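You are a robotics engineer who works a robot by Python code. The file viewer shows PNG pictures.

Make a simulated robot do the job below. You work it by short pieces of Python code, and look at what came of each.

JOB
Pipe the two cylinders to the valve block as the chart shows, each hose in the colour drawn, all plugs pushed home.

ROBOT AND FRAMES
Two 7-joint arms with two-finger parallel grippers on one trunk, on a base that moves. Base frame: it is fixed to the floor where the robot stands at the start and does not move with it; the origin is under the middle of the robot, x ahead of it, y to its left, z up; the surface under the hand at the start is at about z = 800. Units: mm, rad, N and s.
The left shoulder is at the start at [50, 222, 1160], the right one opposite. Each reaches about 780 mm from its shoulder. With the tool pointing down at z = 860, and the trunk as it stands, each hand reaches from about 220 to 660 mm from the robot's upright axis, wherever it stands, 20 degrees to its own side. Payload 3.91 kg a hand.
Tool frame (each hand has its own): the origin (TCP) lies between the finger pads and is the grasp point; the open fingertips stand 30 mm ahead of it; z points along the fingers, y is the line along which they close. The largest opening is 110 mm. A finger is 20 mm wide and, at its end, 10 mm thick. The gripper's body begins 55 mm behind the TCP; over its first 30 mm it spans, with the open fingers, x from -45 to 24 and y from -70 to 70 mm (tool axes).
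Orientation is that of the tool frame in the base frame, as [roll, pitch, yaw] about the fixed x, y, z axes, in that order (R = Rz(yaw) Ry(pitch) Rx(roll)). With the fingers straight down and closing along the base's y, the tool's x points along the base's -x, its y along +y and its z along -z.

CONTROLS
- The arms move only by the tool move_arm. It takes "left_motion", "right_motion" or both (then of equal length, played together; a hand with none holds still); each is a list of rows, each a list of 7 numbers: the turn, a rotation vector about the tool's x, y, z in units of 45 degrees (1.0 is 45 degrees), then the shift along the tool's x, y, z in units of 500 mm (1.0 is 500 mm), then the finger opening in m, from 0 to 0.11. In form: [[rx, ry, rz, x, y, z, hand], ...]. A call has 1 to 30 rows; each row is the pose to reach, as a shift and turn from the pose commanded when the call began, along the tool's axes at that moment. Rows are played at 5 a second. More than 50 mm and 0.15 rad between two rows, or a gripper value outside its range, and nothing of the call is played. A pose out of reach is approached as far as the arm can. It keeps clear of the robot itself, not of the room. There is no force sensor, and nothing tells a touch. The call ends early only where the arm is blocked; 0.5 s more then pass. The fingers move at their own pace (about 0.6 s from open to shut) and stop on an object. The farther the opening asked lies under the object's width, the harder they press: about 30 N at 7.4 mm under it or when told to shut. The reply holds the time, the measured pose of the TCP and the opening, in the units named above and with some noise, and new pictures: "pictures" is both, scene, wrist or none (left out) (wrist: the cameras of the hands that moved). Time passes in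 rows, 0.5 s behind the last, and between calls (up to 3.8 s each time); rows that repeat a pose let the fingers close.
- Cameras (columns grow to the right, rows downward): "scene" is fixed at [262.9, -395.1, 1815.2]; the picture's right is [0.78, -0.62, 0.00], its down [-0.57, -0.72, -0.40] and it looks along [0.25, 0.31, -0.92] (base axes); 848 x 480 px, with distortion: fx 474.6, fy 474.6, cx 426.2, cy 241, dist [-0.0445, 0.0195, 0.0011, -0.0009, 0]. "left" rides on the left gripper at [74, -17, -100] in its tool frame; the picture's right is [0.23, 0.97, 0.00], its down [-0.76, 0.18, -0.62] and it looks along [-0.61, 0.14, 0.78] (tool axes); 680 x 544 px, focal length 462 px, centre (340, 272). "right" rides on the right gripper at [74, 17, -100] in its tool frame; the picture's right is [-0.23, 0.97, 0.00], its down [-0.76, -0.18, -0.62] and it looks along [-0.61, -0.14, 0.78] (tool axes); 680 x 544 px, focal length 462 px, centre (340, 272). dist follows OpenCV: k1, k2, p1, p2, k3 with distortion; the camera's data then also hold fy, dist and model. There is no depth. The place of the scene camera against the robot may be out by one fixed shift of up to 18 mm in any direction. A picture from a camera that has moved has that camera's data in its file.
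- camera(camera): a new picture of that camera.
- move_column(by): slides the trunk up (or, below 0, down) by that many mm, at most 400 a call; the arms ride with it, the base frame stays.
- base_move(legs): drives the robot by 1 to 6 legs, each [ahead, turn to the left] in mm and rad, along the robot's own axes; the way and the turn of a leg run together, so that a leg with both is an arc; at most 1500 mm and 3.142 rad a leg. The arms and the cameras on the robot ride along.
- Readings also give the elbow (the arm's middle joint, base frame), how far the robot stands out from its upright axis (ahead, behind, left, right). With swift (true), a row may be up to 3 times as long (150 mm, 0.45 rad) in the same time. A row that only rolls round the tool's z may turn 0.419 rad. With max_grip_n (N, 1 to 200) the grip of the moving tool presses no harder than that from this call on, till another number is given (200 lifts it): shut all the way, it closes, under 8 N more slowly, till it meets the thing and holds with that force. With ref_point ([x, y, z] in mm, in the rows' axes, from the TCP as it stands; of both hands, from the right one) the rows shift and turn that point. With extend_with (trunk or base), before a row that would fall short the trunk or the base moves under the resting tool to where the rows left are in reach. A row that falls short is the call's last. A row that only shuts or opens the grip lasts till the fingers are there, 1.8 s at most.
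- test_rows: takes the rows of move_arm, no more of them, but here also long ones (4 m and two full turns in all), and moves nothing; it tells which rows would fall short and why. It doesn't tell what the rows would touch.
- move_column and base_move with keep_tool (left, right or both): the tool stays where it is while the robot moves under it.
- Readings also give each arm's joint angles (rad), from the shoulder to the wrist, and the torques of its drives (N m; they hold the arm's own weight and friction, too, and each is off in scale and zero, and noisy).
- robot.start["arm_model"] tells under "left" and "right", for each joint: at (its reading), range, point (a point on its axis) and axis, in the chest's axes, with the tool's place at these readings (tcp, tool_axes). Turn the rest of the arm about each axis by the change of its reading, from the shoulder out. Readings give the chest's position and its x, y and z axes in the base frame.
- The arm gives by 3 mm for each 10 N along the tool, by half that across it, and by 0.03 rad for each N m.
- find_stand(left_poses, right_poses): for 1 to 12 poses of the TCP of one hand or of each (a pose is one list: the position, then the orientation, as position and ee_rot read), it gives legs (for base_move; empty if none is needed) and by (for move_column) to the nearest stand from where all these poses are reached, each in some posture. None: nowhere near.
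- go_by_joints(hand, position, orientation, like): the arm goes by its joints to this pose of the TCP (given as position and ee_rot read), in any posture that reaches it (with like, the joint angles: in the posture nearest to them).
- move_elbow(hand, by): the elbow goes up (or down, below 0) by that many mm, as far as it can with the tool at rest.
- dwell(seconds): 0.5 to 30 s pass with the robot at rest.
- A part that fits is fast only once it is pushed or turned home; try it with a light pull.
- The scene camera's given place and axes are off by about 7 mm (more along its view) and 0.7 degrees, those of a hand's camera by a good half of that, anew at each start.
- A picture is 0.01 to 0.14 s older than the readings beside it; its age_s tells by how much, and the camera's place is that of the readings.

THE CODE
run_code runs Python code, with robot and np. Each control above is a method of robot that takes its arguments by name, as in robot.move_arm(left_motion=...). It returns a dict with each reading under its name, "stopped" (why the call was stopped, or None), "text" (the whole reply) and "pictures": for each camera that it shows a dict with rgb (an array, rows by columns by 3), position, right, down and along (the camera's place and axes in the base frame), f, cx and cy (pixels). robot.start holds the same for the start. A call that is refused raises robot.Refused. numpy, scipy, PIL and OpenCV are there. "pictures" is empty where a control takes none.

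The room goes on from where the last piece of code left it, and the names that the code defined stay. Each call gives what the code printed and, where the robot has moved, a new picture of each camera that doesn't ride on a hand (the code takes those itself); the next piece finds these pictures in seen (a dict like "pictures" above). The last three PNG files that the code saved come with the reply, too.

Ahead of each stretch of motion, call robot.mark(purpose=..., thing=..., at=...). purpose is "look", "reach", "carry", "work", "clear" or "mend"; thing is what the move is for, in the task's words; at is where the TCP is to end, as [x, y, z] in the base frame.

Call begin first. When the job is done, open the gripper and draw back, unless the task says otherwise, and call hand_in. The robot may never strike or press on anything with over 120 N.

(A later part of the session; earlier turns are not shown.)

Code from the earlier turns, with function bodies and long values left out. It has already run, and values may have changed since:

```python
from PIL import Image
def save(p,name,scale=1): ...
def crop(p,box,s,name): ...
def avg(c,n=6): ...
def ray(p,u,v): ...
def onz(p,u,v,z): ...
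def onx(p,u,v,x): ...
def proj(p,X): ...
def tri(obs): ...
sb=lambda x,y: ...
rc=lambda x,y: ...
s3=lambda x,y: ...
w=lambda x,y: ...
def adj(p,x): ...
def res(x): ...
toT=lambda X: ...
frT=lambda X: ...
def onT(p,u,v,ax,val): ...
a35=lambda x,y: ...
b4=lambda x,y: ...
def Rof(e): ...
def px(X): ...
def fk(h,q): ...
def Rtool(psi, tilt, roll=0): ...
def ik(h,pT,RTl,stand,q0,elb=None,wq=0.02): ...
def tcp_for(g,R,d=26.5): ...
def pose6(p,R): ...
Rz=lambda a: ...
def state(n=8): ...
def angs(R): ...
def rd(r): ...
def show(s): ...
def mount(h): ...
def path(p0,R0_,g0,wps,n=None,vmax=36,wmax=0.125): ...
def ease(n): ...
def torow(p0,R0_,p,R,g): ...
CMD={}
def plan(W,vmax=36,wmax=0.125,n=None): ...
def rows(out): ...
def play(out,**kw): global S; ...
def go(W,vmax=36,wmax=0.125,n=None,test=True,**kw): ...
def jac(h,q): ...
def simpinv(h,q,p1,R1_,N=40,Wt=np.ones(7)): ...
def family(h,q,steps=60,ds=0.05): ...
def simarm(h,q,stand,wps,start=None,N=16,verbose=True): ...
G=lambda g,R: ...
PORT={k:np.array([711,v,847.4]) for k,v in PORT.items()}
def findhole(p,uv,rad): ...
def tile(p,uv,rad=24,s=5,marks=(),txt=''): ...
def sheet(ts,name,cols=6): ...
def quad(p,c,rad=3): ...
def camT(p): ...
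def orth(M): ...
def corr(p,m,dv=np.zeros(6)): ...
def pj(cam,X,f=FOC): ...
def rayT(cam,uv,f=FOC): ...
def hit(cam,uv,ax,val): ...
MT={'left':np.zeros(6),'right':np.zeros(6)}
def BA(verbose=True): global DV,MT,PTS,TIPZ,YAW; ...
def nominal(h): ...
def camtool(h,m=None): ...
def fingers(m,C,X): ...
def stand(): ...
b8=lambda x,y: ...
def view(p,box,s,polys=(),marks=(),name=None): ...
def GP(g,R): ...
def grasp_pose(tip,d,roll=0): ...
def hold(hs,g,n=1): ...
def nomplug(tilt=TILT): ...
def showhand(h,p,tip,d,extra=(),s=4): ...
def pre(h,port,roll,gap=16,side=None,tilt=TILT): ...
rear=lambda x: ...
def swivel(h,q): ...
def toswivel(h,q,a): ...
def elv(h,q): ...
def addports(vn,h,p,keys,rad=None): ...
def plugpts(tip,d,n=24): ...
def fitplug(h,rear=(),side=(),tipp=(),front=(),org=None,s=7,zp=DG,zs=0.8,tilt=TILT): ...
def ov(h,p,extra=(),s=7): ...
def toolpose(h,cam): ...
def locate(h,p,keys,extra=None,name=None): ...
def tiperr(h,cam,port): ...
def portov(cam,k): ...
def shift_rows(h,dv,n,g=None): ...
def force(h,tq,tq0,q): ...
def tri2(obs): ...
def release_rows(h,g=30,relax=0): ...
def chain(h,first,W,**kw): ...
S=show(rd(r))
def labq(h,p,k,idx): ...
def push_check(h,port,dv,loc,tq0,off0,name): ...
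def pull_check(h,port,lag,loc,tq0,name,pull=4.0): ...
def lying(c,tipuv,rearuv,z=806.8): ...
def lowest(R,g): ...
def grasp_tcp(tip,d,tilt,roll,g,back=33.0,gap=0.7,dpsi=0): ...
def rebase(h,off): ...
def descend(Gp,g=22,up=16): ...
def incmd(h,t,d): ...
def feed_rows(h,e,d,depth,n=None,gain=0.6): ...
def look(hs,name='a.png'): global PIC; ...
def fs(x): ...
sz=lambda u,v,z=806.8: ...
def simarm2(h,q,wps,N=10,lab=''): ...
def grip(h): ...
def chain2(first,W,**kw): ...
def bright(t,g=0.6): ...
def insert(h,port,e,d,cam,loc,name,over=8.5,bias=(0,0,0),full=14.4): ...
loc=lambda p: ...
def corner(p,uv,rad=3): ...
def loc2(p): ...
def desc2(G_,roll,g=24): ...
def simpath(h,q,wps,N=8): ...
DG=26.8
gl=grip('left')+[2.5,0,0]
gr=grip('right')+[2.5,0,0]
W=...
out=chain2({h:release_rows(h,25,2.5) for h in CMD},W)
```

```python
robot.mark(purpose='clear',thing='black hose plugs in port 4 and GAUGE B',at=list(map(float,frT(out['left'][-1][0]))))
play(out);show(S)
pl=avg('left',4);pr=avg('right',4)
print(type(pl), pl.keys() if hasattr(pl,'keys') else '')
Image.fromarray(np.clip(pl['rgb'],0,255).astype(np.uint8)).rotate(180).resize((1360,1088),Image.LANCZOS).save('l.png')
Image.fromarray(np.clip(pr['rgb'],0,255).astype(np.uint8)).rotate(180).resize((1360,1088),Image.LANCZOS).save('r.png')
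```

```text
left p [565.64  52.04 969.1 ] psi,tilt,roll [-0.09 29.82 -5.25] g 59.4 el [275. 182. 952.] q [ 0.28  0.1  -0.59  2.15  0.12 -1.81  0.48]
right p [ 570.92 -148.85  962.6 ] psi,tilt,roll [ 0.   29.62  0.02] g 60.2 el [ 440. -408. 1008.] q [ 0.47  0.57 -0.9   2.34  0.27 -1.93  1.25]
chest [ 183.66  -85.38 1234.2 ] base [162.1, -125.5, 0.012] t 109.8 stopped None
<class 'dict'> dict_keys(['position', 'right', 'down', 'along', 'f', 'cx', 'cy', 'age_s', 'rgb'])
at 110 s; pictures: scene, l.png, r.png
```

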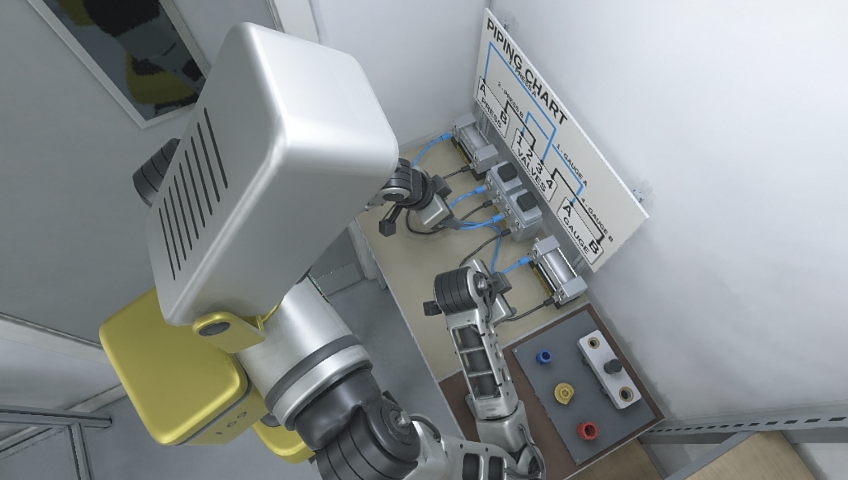

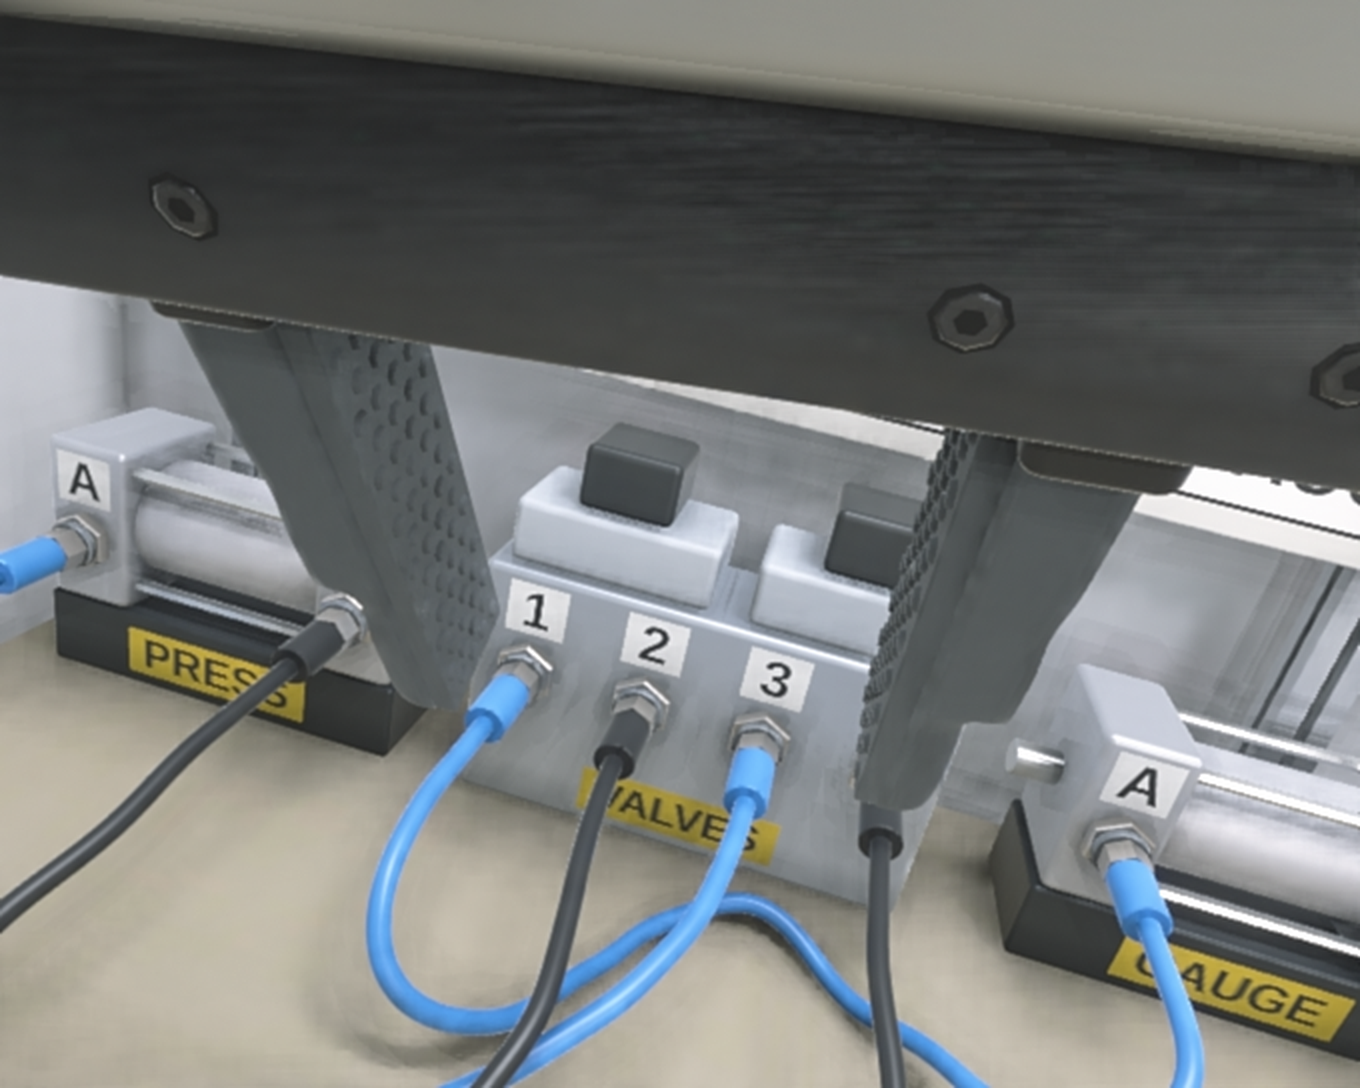

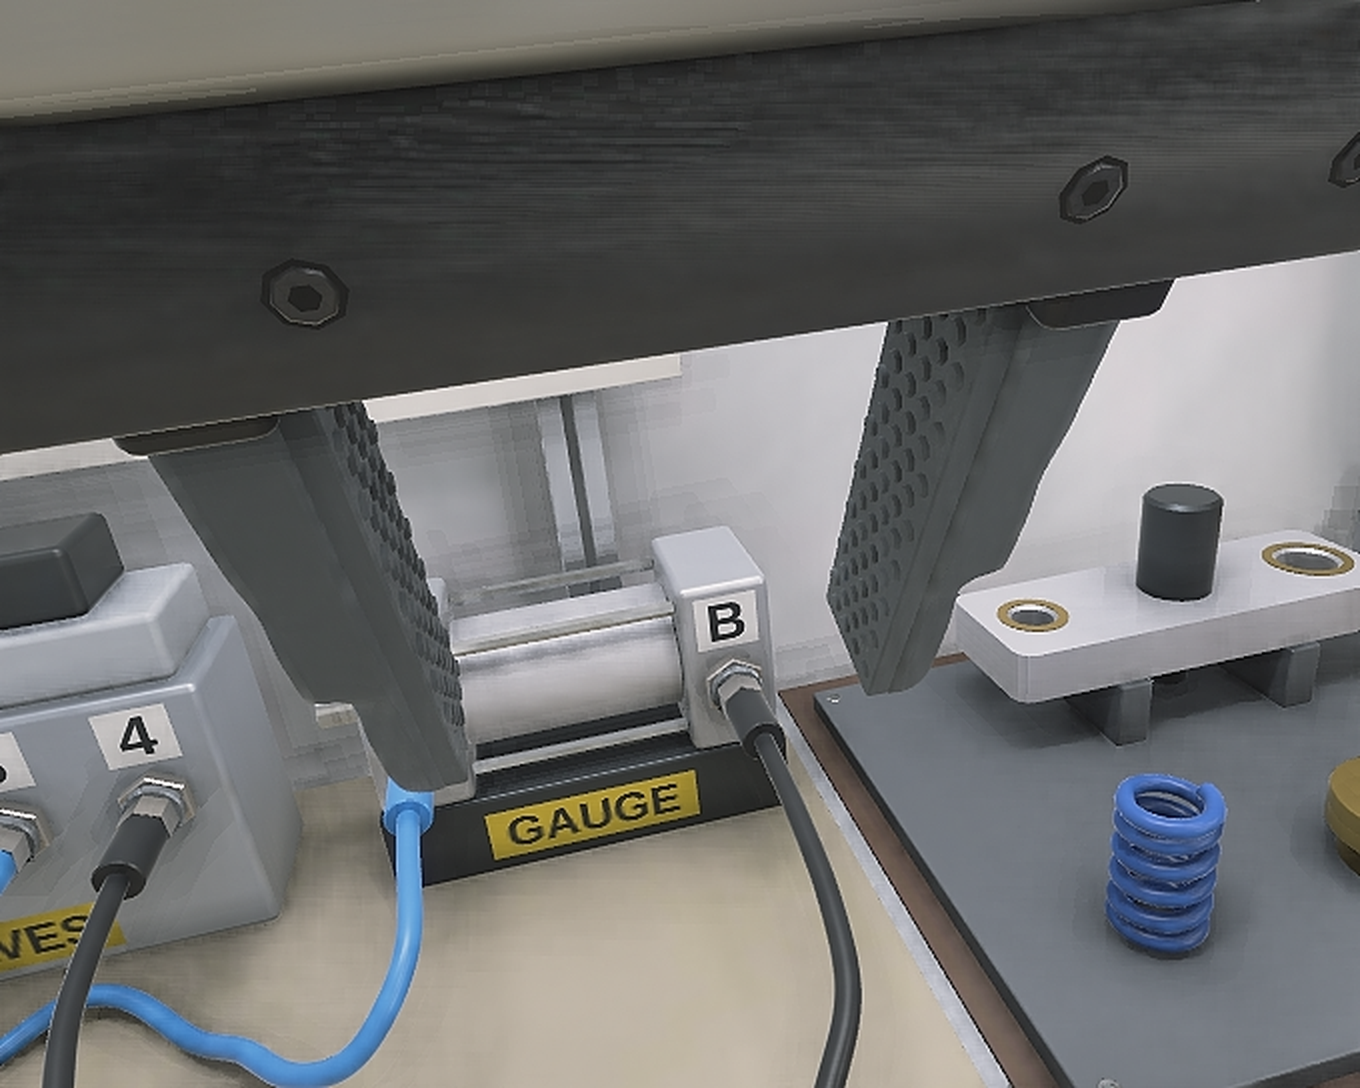

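```python
def u8(p): return np.clip(p['rgb'],0,255).astype(np.uint8)
tiles=[]
for k,h,p in [('PA','left',pl),('PB','left',pl),('1','left',pl),('2','left',pl),('3','left',pl),('4','right',pr),('GA','left',pl),('GB','right',pr)]:
    uv=pj(corr(p,MT[h]),PORT[k]+[-8,0,0]);im=Image.fromarray(u8(p)).crop((int(uv[0])-35,int(uv[1])-35,int(uv[0])+35,int(uv[1])+35)).rotate(180).resize((350,350),Image.LANCZOS)
    tiles.append(np.array(im))
Image.fromarray(np.vstack([np.hstack(tiles[:4]),np.hstack(tiles[4:])])).save('ports.png')
ps=avg('scene',4);s0=robot.start['pictures']['scene']
box=(340,0,700,480)
a=Image.fromarray(u8(s0)).crop(box).resize((720,960),Image.LANCZOS);b=Image.fromarray(u8(ps)).crop(box).resize((720,960),Image.LANCZOS)
Image.fromarray(np.hstack([np.array(a),np.array(b)])).save('cmp.png')
Image.fromarray(u8(ps)).crop((440,0,680,290)).resize((960,1160),Image.LANCZOS).rotate(50,expand=True).save('chart.png')
```

```text
at 110 s; pictures: ports.png, cmp.png, chart.png
```

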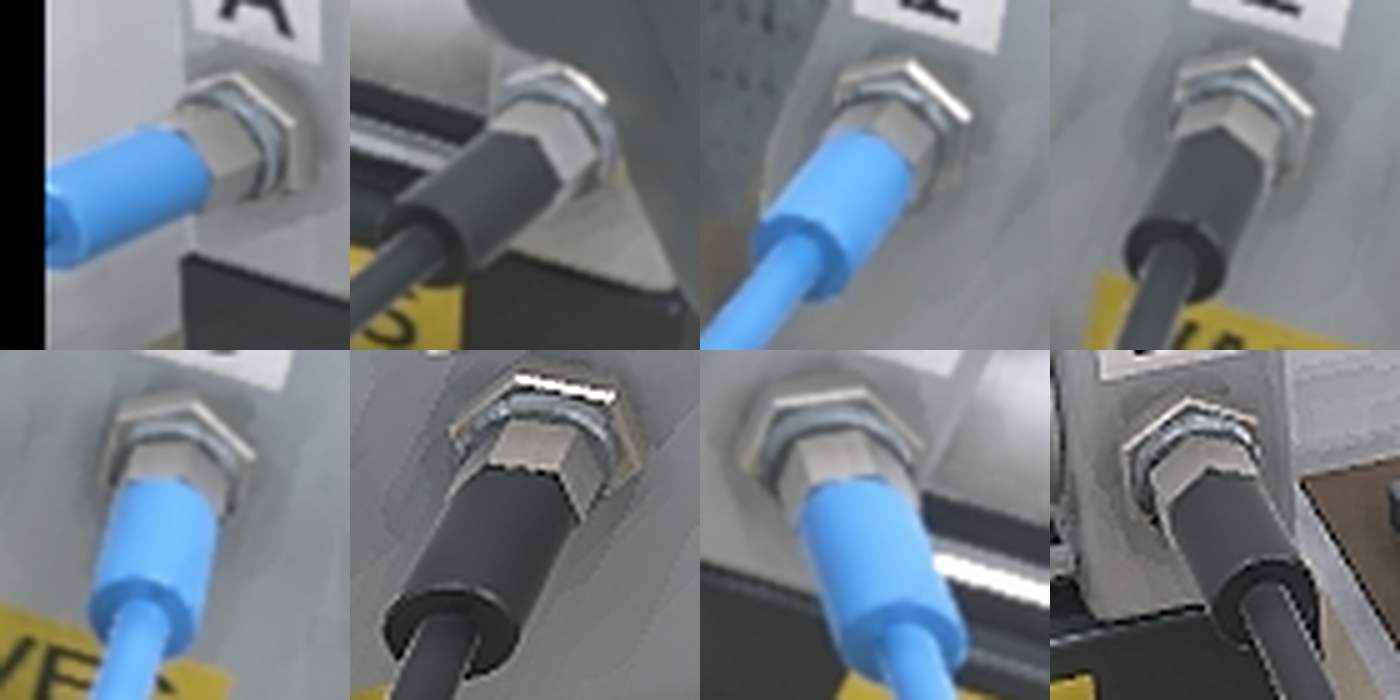

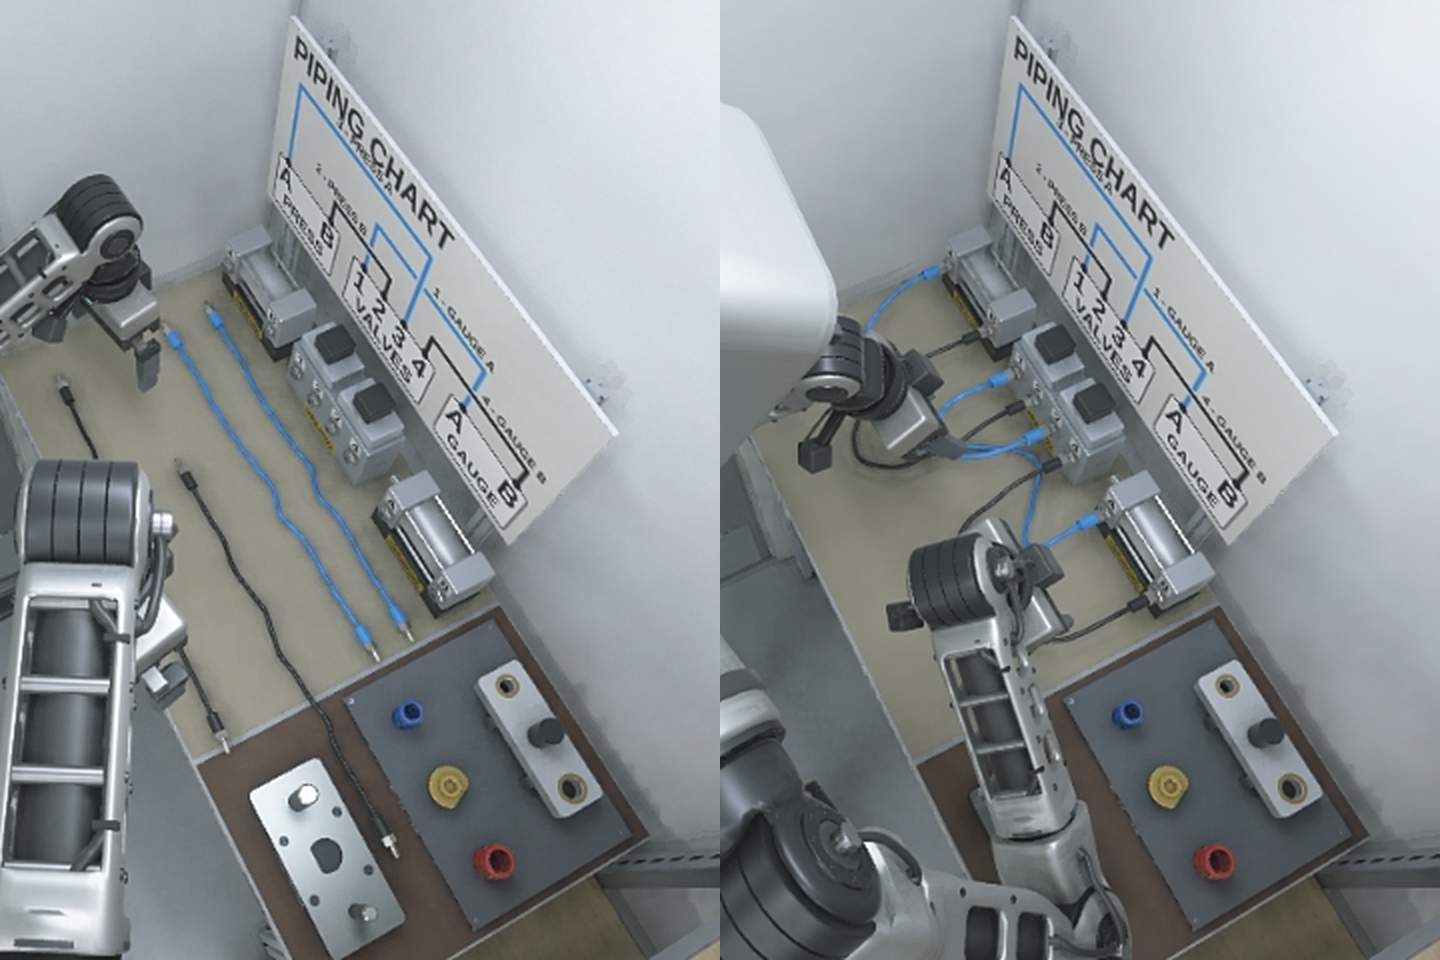

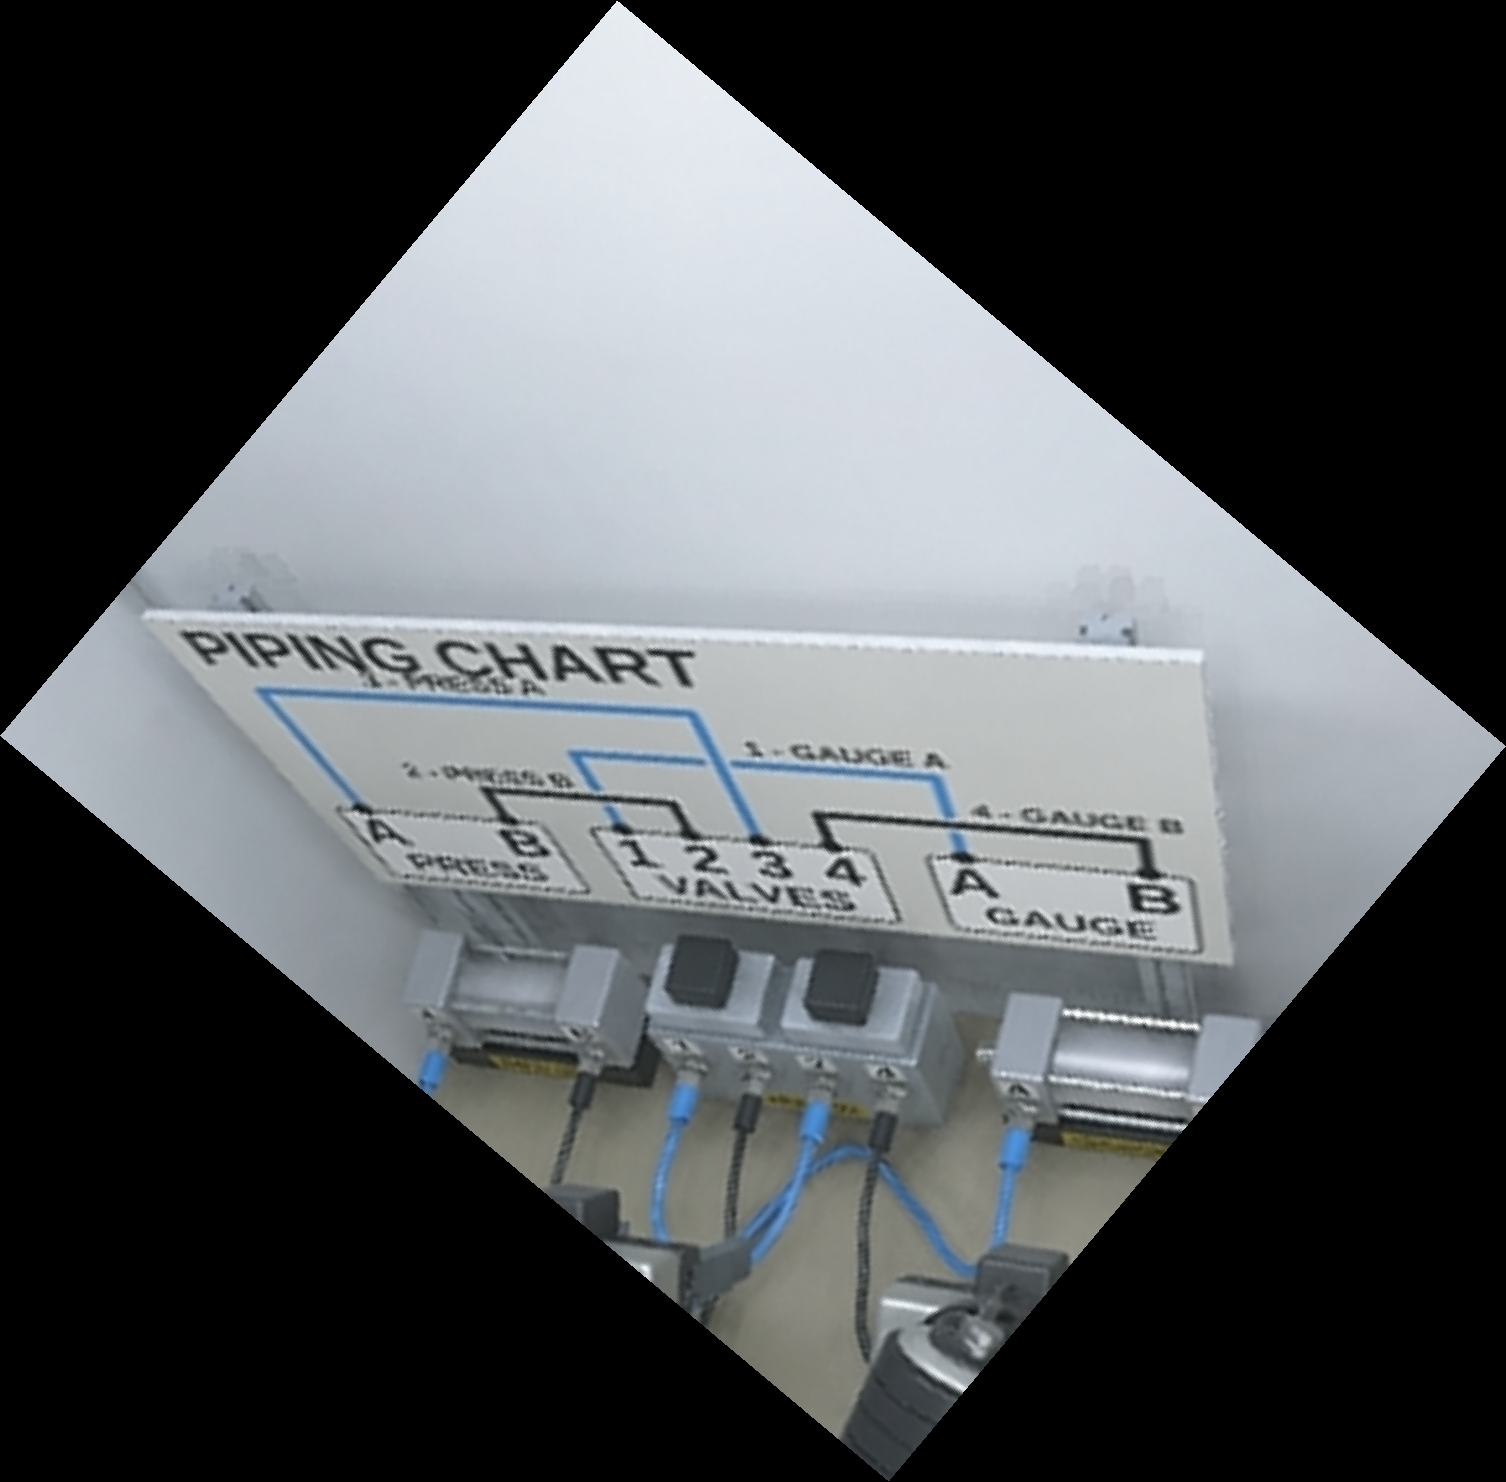

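Request:
hand_in()

```text
Handed in.
```

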